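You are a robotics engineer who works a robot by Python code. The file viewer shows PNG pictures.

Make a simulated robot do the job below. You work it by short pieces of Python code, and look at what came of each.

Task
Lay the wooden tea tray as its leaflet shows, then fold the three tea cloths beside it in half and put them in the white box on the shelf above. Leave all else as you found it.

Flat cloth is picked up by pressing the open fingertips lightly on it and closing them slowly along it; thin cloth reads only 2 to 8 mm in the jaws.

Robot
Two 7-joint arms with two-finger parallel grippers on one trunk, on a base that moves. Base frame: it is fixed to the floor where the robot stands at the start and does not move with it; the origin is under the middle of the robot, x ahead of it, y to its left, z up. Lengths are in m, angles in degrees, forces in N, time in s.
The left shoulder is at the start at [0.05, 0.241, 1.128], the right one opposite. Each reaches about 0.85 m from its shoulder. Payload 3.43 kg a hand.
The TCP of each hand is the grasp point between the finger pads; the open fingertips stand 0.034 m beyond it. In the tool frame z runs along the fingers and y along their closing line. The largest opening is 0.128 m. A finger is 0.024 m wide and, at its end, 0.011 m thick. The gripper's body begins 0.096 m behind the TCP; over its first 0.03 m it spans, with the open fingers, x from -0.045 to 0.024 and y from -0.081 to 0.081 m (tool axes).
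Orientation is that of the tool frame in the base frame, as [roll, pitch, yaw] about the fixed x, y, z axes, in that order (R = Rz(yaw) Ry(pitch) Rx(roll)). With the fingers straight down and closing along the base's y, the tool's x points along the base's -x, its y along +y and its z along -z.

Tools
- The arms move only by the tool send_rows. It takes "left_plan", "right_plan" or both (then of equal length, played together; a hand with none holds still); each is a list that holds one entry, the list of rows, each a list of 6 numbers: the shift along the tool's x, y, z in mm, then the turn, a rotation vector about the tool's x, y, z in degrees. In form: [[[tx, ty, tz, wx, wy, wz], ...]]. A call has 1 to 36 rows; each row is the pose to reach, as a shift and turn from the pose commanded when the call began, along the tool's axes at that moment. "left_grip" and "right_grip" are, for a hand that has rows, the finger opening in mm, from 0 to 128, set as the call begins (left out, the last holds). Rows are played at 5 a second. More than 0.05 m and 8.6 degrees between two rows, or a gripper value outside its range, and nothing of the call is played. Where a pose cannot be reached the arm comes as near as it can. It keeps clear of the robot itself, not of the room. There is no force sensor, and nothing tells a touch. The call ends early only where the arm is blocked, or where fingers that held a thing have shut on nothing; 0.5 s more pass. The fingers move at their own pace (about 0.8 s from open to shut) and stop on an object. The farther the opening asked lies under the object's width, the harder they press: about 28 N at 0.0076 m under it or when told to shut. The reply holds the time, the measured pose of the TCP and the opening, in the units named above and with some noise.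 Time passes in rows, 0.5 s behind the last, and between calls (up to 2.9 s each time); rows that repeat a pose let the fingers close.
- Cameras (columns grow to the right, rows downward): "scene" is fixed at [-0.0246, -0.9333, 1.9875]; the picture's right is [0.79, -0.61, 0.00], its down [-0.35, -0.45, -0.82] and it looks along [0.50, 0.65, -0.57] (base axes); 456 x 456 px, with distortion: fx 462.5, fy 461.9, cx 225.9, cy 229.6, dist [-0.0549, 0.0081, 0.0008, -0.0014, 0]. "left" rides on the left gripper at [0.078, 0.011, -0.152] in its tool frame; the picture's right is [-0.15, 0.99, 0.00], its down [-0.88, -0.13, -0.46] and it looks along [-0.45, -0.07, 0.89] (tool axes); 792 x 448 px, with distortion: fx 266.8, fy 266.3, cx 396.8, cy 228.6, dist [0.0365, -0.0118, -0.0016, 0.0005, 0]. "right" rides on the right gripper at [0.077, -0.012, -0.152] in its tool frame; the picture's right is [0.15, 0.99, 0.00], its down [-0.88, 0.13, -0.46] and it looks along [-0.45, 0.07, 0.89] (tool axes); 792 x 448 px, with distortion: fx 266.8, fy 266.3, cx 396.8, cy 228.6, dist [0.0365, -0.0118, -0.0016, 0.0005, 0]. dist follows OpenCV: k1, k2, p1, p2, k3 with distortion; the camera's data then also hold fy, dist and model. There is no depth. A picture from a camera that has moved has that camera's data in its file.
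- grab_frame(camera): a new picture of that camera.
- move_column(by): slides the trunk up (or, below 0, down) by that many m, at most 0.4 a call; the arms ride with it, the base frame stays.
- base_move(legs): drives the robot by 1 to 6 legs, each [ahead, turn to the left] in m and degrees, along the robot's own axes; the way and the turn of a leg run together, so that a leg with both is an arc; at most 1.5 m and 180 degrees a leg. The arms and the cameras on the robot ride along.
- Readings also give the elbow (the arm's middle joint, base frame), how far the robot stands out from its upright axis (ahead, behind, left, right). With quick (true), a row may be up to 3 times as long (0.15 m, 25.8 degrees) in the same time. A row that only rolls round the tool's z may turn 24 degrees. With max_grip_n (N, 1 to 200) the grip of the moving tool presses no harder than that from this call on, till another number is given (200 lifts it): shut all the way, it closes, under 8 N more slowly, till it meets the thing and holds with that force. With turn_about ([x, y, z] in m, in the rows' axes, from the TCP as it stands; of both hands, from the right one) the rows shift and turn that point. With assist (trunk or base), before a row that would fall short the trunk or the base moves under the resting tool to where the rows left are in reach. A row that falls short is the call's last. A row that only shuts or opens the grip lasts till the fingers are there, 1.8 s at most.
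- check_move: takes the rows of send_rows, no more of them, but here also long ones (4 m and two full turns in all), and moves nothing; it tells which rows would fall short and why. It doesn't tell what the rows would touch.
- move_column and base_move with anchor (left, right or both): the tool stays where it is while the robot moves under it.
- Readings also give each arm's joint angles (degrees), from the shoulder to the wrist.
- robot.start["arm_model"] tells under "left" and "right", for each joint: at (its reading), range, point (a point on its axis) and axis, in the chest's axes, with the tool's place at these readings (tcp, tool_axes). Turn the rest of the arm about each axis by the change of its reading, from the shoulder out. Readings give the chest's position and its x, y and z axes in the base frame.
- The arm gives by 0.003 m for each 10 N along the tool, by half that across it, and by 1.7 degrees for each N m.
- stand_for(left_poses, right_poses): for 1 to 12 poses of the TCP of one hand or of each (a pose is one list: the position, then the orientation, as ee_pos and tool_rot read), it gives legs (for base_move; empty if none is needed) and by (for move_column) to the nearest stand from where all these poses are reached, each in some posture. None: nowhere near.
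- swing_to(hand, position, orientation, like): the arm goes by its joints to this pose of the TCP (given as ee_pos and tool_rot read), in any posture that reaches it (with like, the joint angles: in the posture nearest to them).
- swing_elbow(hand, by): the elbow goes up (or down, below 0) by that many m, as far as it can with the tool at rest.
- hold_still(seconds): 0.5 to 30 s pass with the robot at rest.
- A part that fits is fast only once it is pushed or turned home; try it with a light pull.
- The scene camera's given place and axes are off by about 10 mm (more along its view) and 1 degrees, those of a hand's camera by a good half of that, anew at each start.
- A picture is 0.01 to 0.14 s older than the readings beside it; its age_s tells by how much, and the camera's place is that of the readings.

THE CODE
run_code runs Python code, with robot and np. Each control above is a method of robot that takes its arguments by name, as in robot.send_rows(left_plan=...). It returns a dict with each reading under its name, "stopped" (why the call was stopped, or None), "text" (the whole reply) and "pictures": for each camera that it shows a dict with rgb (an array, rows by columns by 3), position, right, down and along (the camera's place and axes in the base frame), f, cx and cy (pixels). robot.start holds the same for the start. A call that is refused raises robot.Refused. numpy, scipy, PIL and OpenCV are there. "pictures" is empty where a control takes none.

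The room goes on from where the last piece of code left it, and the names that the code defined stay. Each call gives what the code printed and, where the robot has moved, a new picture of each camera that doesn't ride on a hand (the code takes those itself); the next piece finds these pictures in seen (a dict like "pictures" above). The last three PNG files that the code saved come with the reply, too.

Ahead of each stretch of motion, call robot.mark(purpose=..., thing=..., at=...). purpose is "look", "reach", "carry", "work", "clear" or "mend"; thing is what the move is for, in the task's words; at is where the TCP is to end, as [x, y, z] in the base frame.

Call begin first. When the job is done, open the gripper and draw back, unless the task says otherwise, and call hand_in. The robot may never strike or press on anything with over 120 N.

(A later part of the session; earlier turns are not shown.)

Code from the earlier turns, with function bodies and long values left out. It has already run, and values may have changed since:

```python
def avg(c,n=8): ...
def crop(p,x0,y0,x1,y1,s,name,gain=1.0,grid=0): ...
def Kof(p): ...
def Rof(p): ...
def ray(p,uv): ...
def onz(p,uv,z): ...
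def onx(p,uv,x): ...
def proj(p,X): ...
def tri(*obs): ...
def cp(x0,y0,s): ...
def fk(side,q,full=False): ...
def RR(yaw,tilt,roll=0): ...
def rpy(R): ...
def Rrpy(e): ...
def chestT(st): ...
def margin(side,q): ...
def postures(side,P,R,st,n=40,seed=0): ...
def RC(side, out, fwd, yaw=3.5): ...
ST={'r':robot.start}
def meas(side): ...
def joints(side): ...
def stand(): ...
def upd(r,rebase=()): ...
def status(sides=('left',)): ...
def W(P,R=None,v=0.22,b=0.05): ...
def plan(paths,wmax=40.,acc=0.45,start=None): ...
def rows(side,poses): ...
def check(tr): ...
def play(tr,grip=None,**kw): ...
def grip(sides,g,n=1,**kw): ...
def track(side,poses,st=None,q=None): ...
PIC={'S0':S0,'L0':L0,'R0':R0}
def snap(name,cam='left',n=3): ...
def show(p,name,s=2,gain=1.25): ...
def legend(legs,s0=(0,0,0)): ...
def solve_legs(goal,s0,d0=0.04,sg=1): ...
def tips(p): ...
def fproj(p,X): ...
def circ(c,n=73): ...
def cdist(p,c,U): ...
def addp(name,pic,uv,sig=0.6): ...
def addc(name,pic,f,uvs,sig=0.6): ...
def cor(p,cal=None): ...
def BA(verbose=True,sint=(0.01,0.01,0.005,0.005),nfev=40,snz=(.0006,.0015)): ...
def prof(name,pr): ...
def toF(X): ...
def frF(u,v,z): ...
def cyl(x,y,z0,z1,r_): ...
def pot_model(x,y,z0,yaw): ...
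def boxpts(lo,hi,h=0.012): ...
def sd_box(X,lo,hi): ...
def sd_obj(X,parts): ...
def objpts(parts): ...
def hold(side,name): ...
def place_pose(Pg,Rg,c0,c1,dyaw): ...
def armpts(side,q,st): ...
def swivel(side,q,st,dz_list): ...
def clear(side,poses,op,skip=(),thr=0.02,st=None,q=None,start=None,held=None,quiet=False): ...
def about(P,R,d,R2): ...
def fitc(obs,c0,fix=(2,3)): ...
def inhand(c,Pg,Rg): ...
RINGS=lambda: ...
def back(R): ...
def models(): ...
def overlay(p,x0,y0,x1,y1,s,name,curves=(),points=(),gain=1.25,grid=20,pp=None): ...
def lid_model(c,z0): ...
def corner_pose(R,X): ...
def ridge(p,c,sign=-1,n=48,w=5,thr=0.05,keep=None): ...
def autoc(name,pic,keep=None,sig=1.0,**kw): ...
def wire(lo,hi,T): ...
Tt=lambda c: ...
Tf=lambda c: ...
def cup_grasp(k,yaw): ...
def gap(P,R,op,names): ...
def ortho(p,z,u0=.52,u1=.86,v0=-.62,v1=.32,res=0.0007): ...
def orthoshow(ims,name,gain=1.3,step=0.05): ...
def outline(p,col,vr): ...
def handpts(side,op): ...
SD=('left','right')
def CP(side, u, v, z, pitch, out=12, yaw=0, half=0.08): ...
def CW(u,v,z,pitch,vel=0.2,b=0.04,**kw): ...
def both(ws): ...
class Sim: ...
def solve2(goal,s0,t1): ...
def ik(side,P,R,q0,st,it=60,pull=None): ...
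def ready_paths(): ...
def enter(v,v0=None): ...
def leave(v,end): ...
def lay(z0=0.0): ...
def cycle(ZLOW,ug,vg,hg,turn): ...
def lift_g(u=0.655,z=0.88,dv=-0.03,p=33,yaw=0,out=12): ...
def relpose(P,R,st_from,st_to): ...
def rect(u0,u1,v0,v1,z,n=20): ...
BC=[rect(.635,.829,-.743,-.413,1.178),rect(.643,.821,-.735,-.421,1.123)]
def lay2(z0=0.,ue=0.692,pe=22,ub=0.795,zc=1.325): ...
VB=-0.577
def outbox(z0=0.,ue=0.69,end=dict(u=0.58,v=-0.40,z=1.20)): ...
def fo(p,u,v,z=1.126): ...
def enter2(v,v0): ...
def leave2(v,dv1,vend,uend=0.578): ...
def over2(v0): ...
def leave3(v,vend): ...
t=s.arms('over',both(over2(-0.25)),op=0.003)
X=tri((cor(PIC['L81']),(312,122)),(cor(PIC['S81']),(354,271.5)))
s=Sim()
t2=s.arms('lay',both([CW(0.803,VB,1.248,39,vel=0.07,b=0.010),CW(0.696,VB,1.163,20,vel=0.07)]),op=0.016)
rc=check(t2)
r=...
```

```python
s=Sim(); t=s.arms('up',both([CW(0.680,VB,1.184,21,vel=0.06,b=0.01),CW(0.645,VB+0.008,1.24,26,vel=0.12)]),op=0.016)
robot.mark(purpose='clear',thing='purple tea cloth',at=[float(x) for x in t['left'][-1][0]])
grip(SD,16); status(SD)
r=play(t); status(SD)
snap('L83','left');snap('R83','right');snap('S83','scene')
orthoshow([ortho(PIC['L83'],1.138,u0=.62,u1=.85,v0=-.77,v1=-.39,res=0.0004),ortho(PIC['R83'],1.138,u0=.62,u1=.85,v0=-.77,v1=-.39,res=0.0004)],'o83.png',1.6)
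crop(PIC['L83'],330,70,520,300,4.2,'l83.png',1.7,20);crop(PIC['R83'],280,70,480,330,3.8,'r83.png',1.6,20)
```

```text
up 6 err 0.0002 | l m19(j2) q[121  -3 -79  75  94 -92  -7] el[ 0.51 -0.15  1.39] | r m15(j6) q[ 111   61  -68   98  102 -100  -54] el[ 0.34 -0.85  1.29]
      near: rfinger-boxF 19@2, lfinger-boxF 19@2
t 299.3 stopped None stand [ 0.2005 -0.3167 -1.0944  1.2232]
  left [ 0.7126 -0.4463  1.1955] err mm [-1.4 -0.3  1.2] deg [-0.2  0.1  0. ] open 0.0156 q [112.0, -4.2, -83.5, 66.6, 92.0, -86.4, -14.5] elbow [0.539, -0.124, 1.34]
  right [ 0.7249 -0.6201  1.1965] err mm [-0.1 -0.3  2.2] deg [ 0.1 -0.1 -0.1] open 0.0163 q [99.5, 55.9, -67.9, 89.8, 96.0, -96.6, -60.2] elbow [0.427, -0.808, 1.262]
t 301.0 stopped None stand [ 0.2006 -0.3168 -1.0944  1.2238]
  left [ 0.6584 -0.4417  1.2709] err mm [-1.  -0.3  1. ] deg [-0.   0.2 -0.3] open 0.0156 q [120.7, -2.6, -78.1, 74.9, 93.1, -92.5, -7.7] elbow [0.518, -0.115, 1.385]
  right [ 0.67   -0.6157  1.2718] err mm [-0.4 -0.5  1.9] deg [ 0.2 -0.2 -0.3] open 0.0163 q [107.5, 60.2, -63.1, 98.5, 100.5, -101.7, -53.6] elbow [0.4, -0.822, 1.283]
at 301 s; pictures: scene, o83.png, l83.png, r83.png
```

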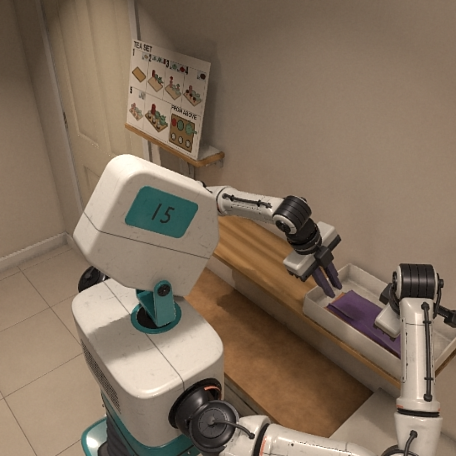

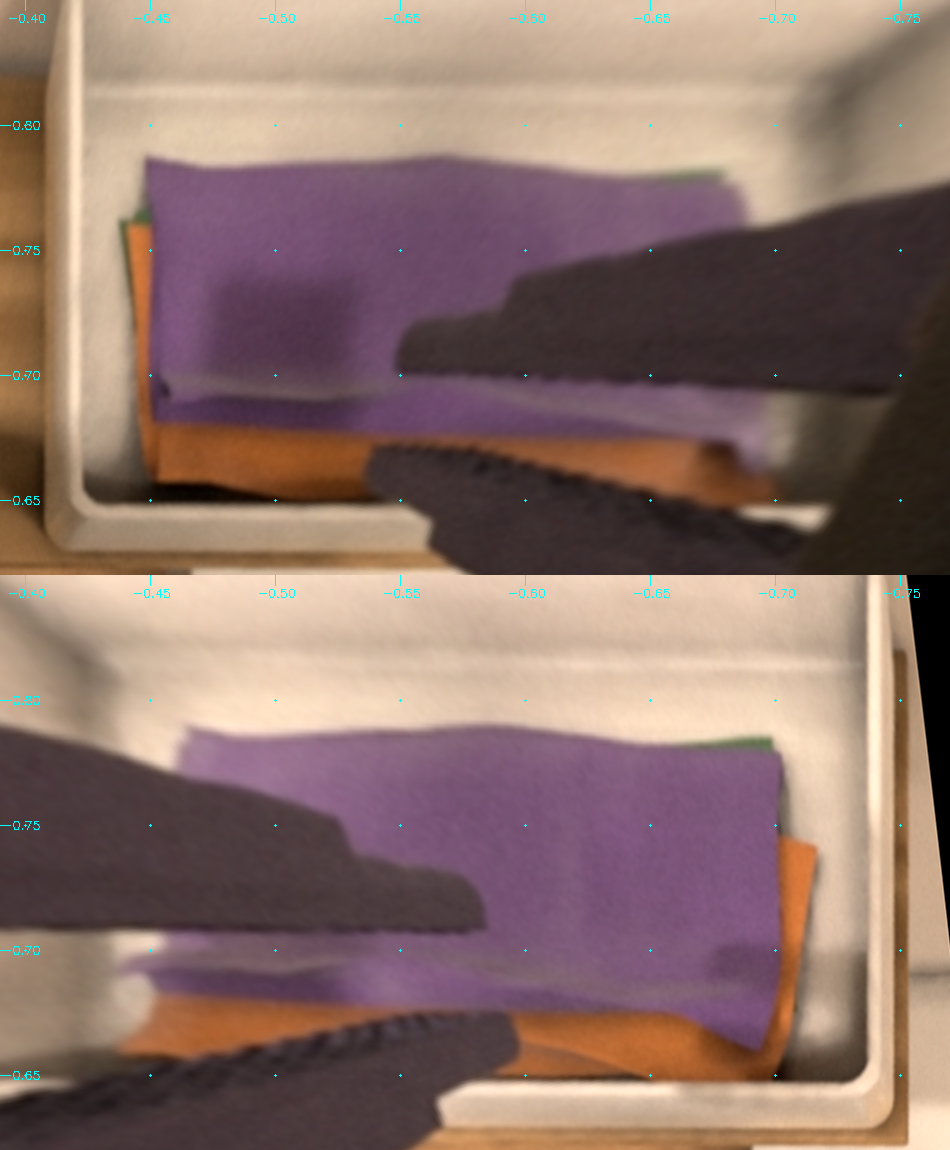

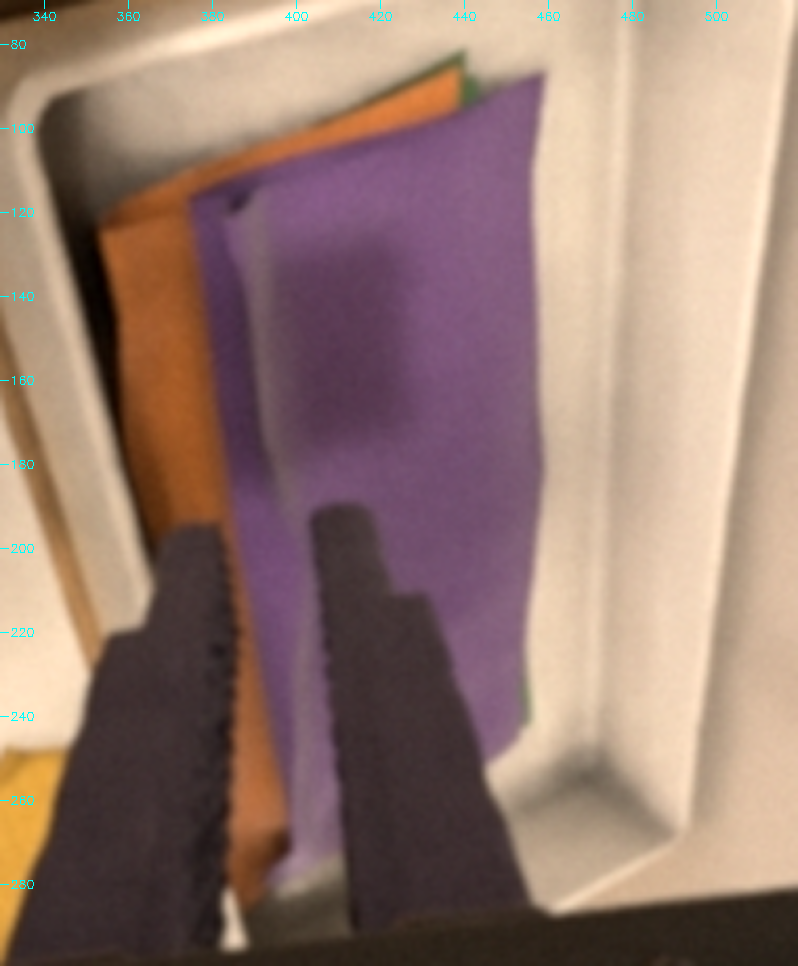

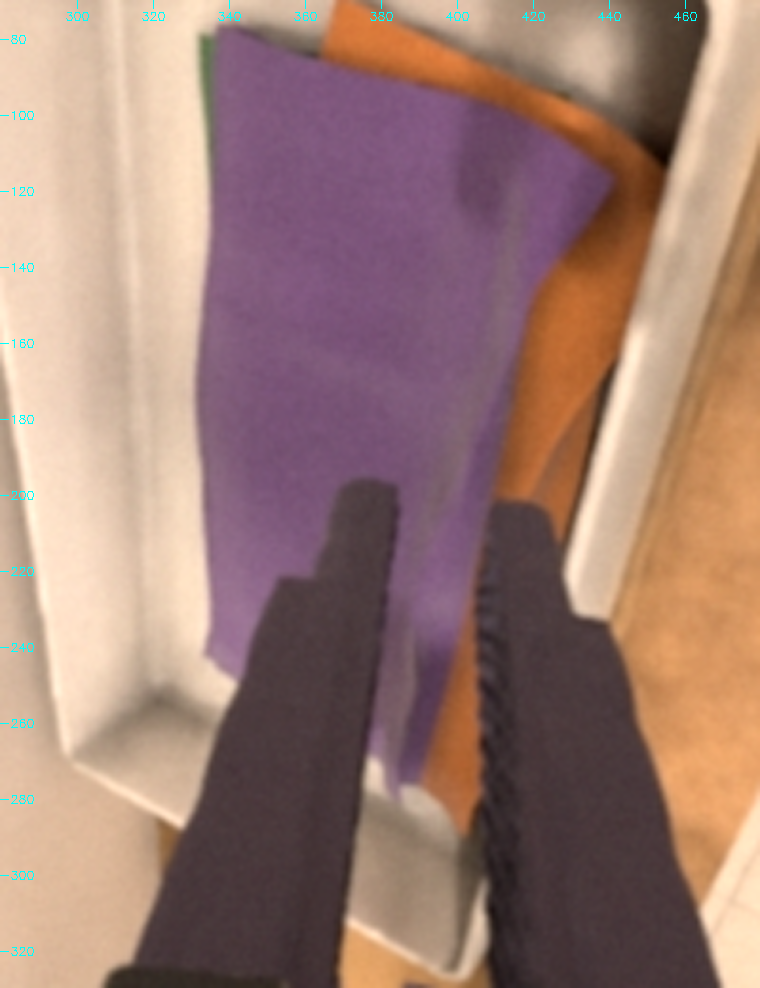

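```python
s=Sim(); t=s.arms('back',both([CW(0.565,-0.40,1.25,24,vel=0.2)]),op=0.08); rc=check(t)
robot.mark(purpose='clear',thing='white box',at=[float(x) for x in t['left'][-1][0]])
if 'every row' in rc['text']:
    r=play(t,80); status(SD)
snap('L84','left');snap('R84','right');snap('S84','scene',5)
overlay(PIC['S84'],270,220,456,400,5,'s84.png',BC,[],1.2,20)
show(PIC['R84'],'r84.png',1.5,1.3)
crop(PIC['S80'],90,205,210,305,8,'s80.png',1.2,20)
```

```text
back 7 err 0.0000 | l m18(j6) q[126  28 -73 111 108 -96   1] el[0.49 0.02 1.39] | r m14(j6) q[121  45 -70 114 111 -97 -20] el[ 0.39 -0.79  1.35]
check: every row is in reach
t 302.8 stopped None stand [ 0.2005 -0.3168 -1.1002  1.2224]
  left [ 0.5692 -0.2773  1.2816] err mm [-0.8  0.4  1.2] deg [ 0.  -0.2 -0.4] open 0.0801 q [122.3, 27.3, -69.0, 110.6, 106.0, -100.0, 1.4] elbow [0.494, 0.045, 1.38]
  right [ 0.5807 -0.4516  1.2815] err mm [-0.3 -0.1  1.1] deg [-0.2 -0.2 -0.2] open 0.0797 q [116.5, 42.8, -63.9, 113.6, 108.3, -101.6, -18.5] elbow [0.453, -0.76, 1.337]
at 303 s; pictures: scene, s84.png, r84.png, s80.png
```

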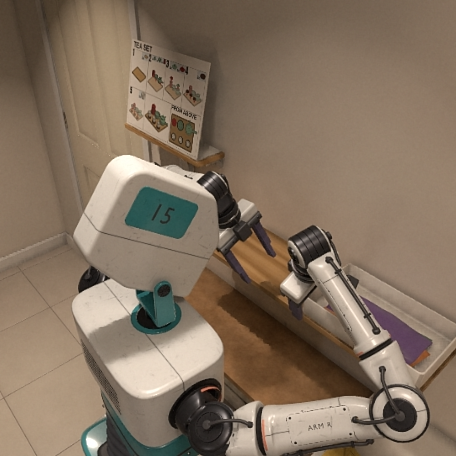

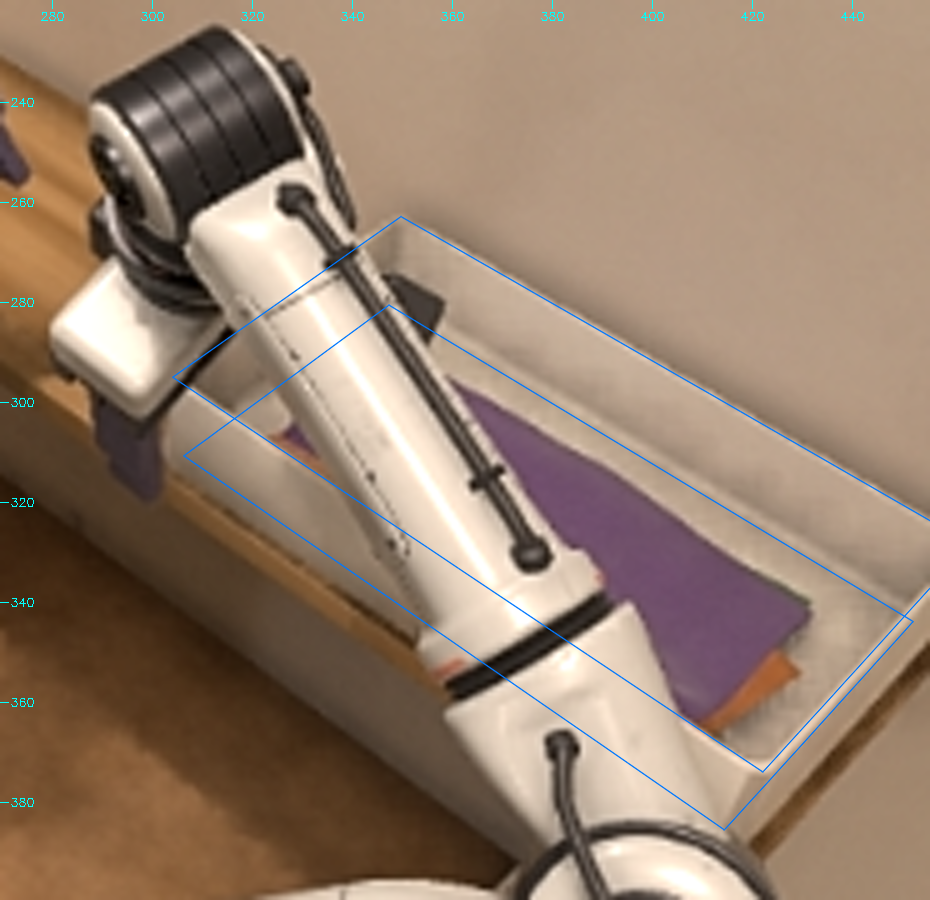

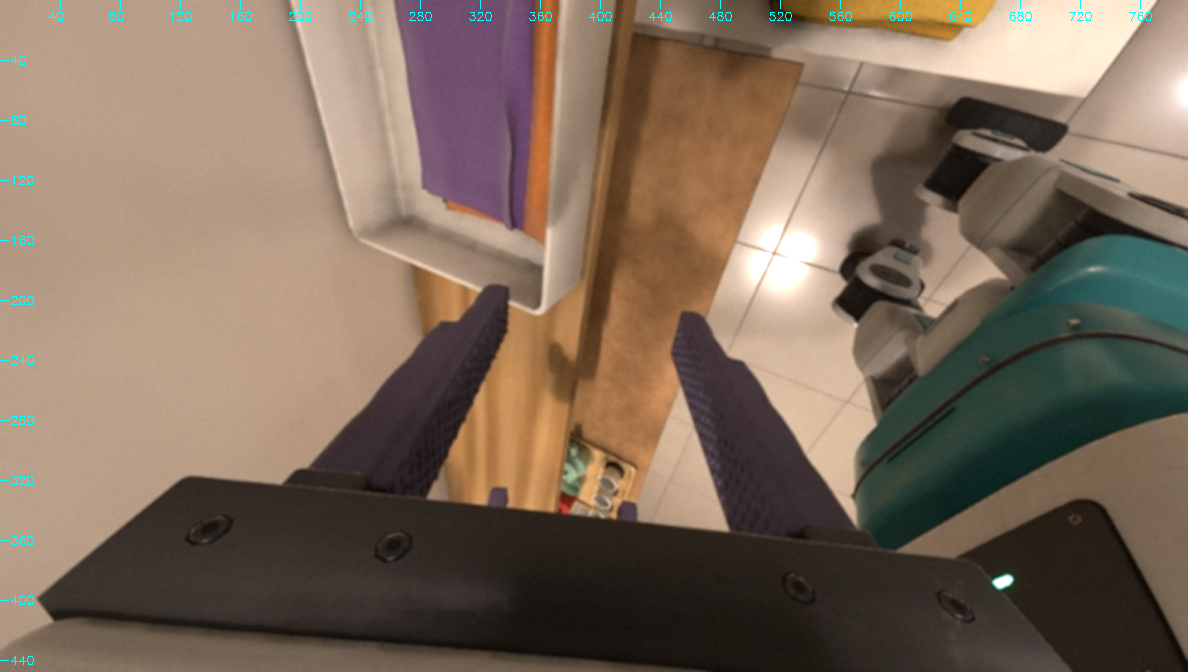

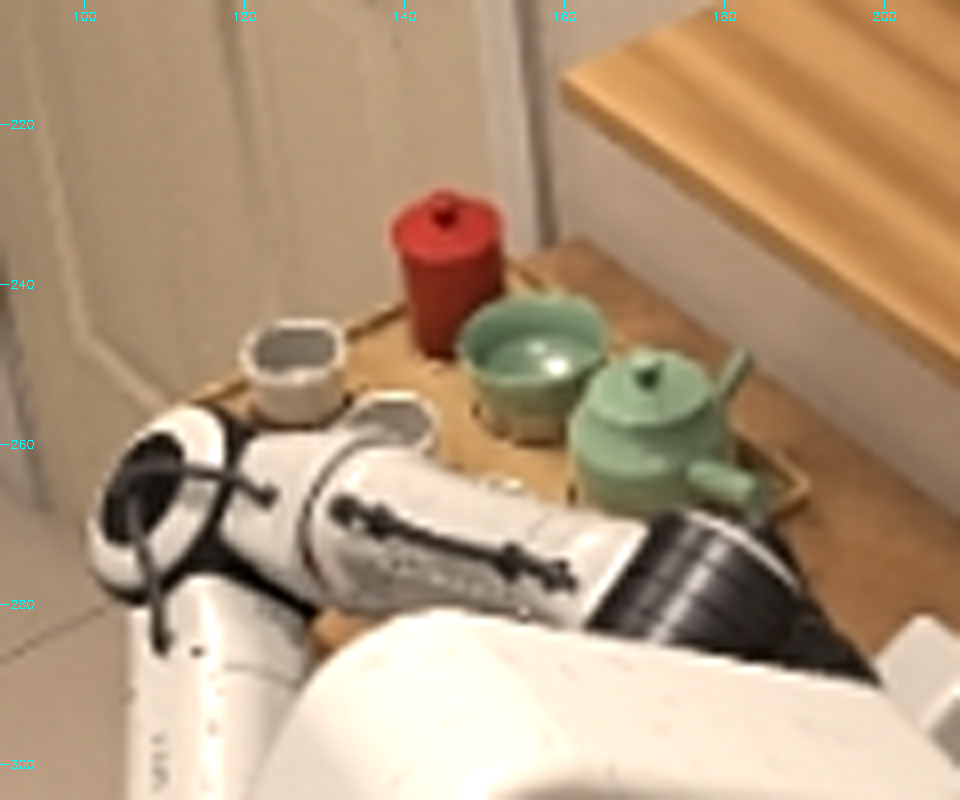

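```python
crop(PIC['R84'],355,280,445,350,10,'r84.png',1.3,0)
show(PIC['L84'],'l84.png',1.5,1.3)
print(ST['r']['left_opening'],ST['r']['right_opening'])
```

```text
0.0801 0.0797
at 303 s; pictures: r84.png, l84.png
```

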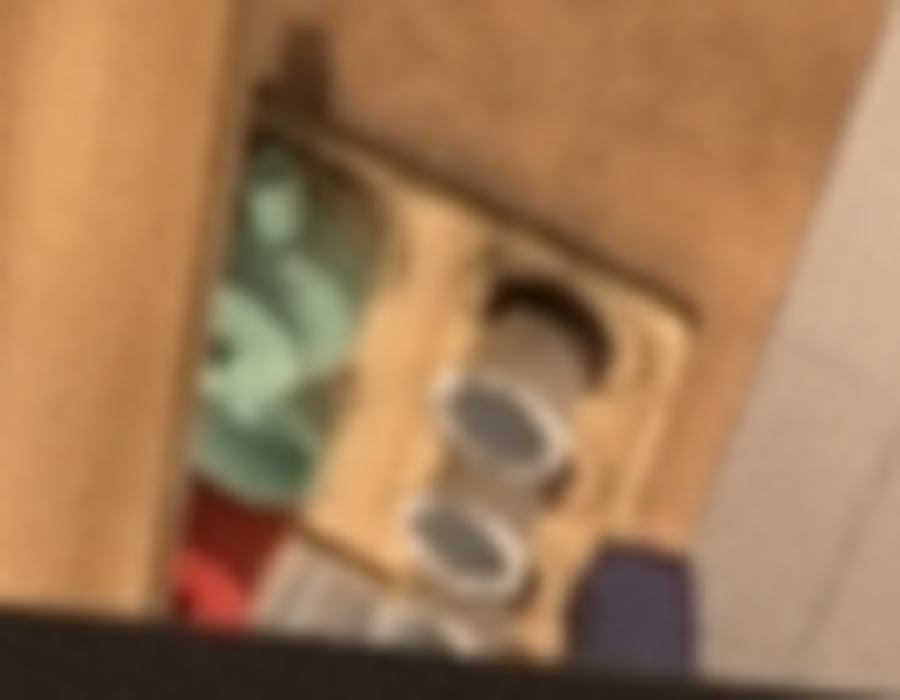

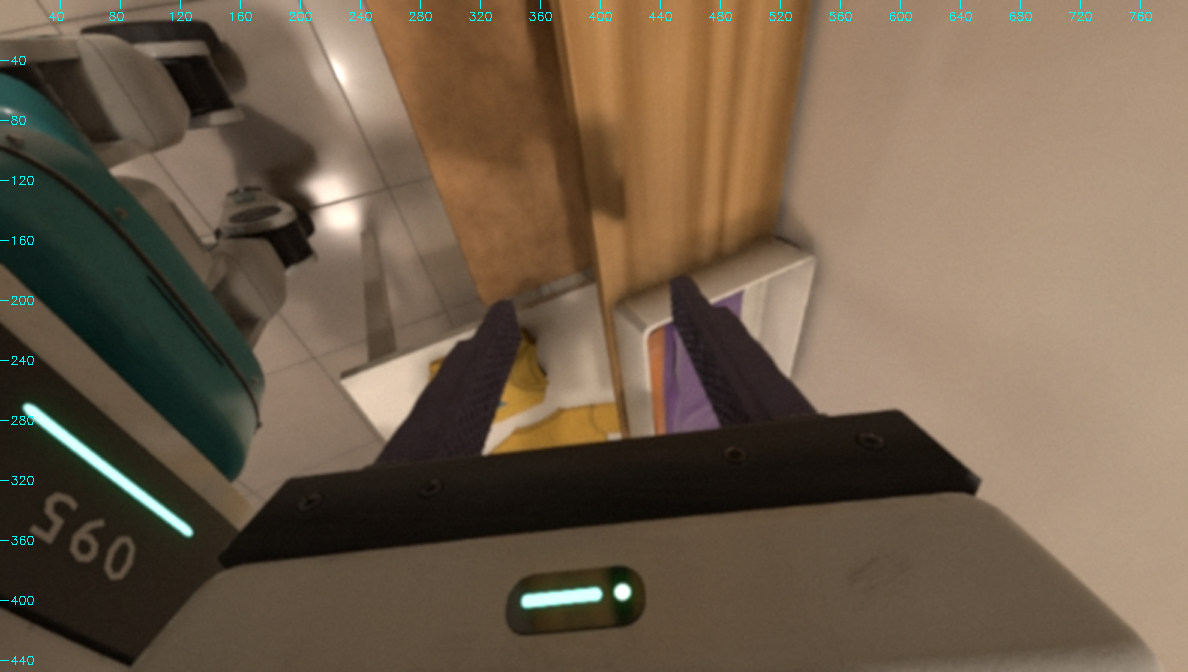

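Request:
hand_in()

```text
Handed in.
```

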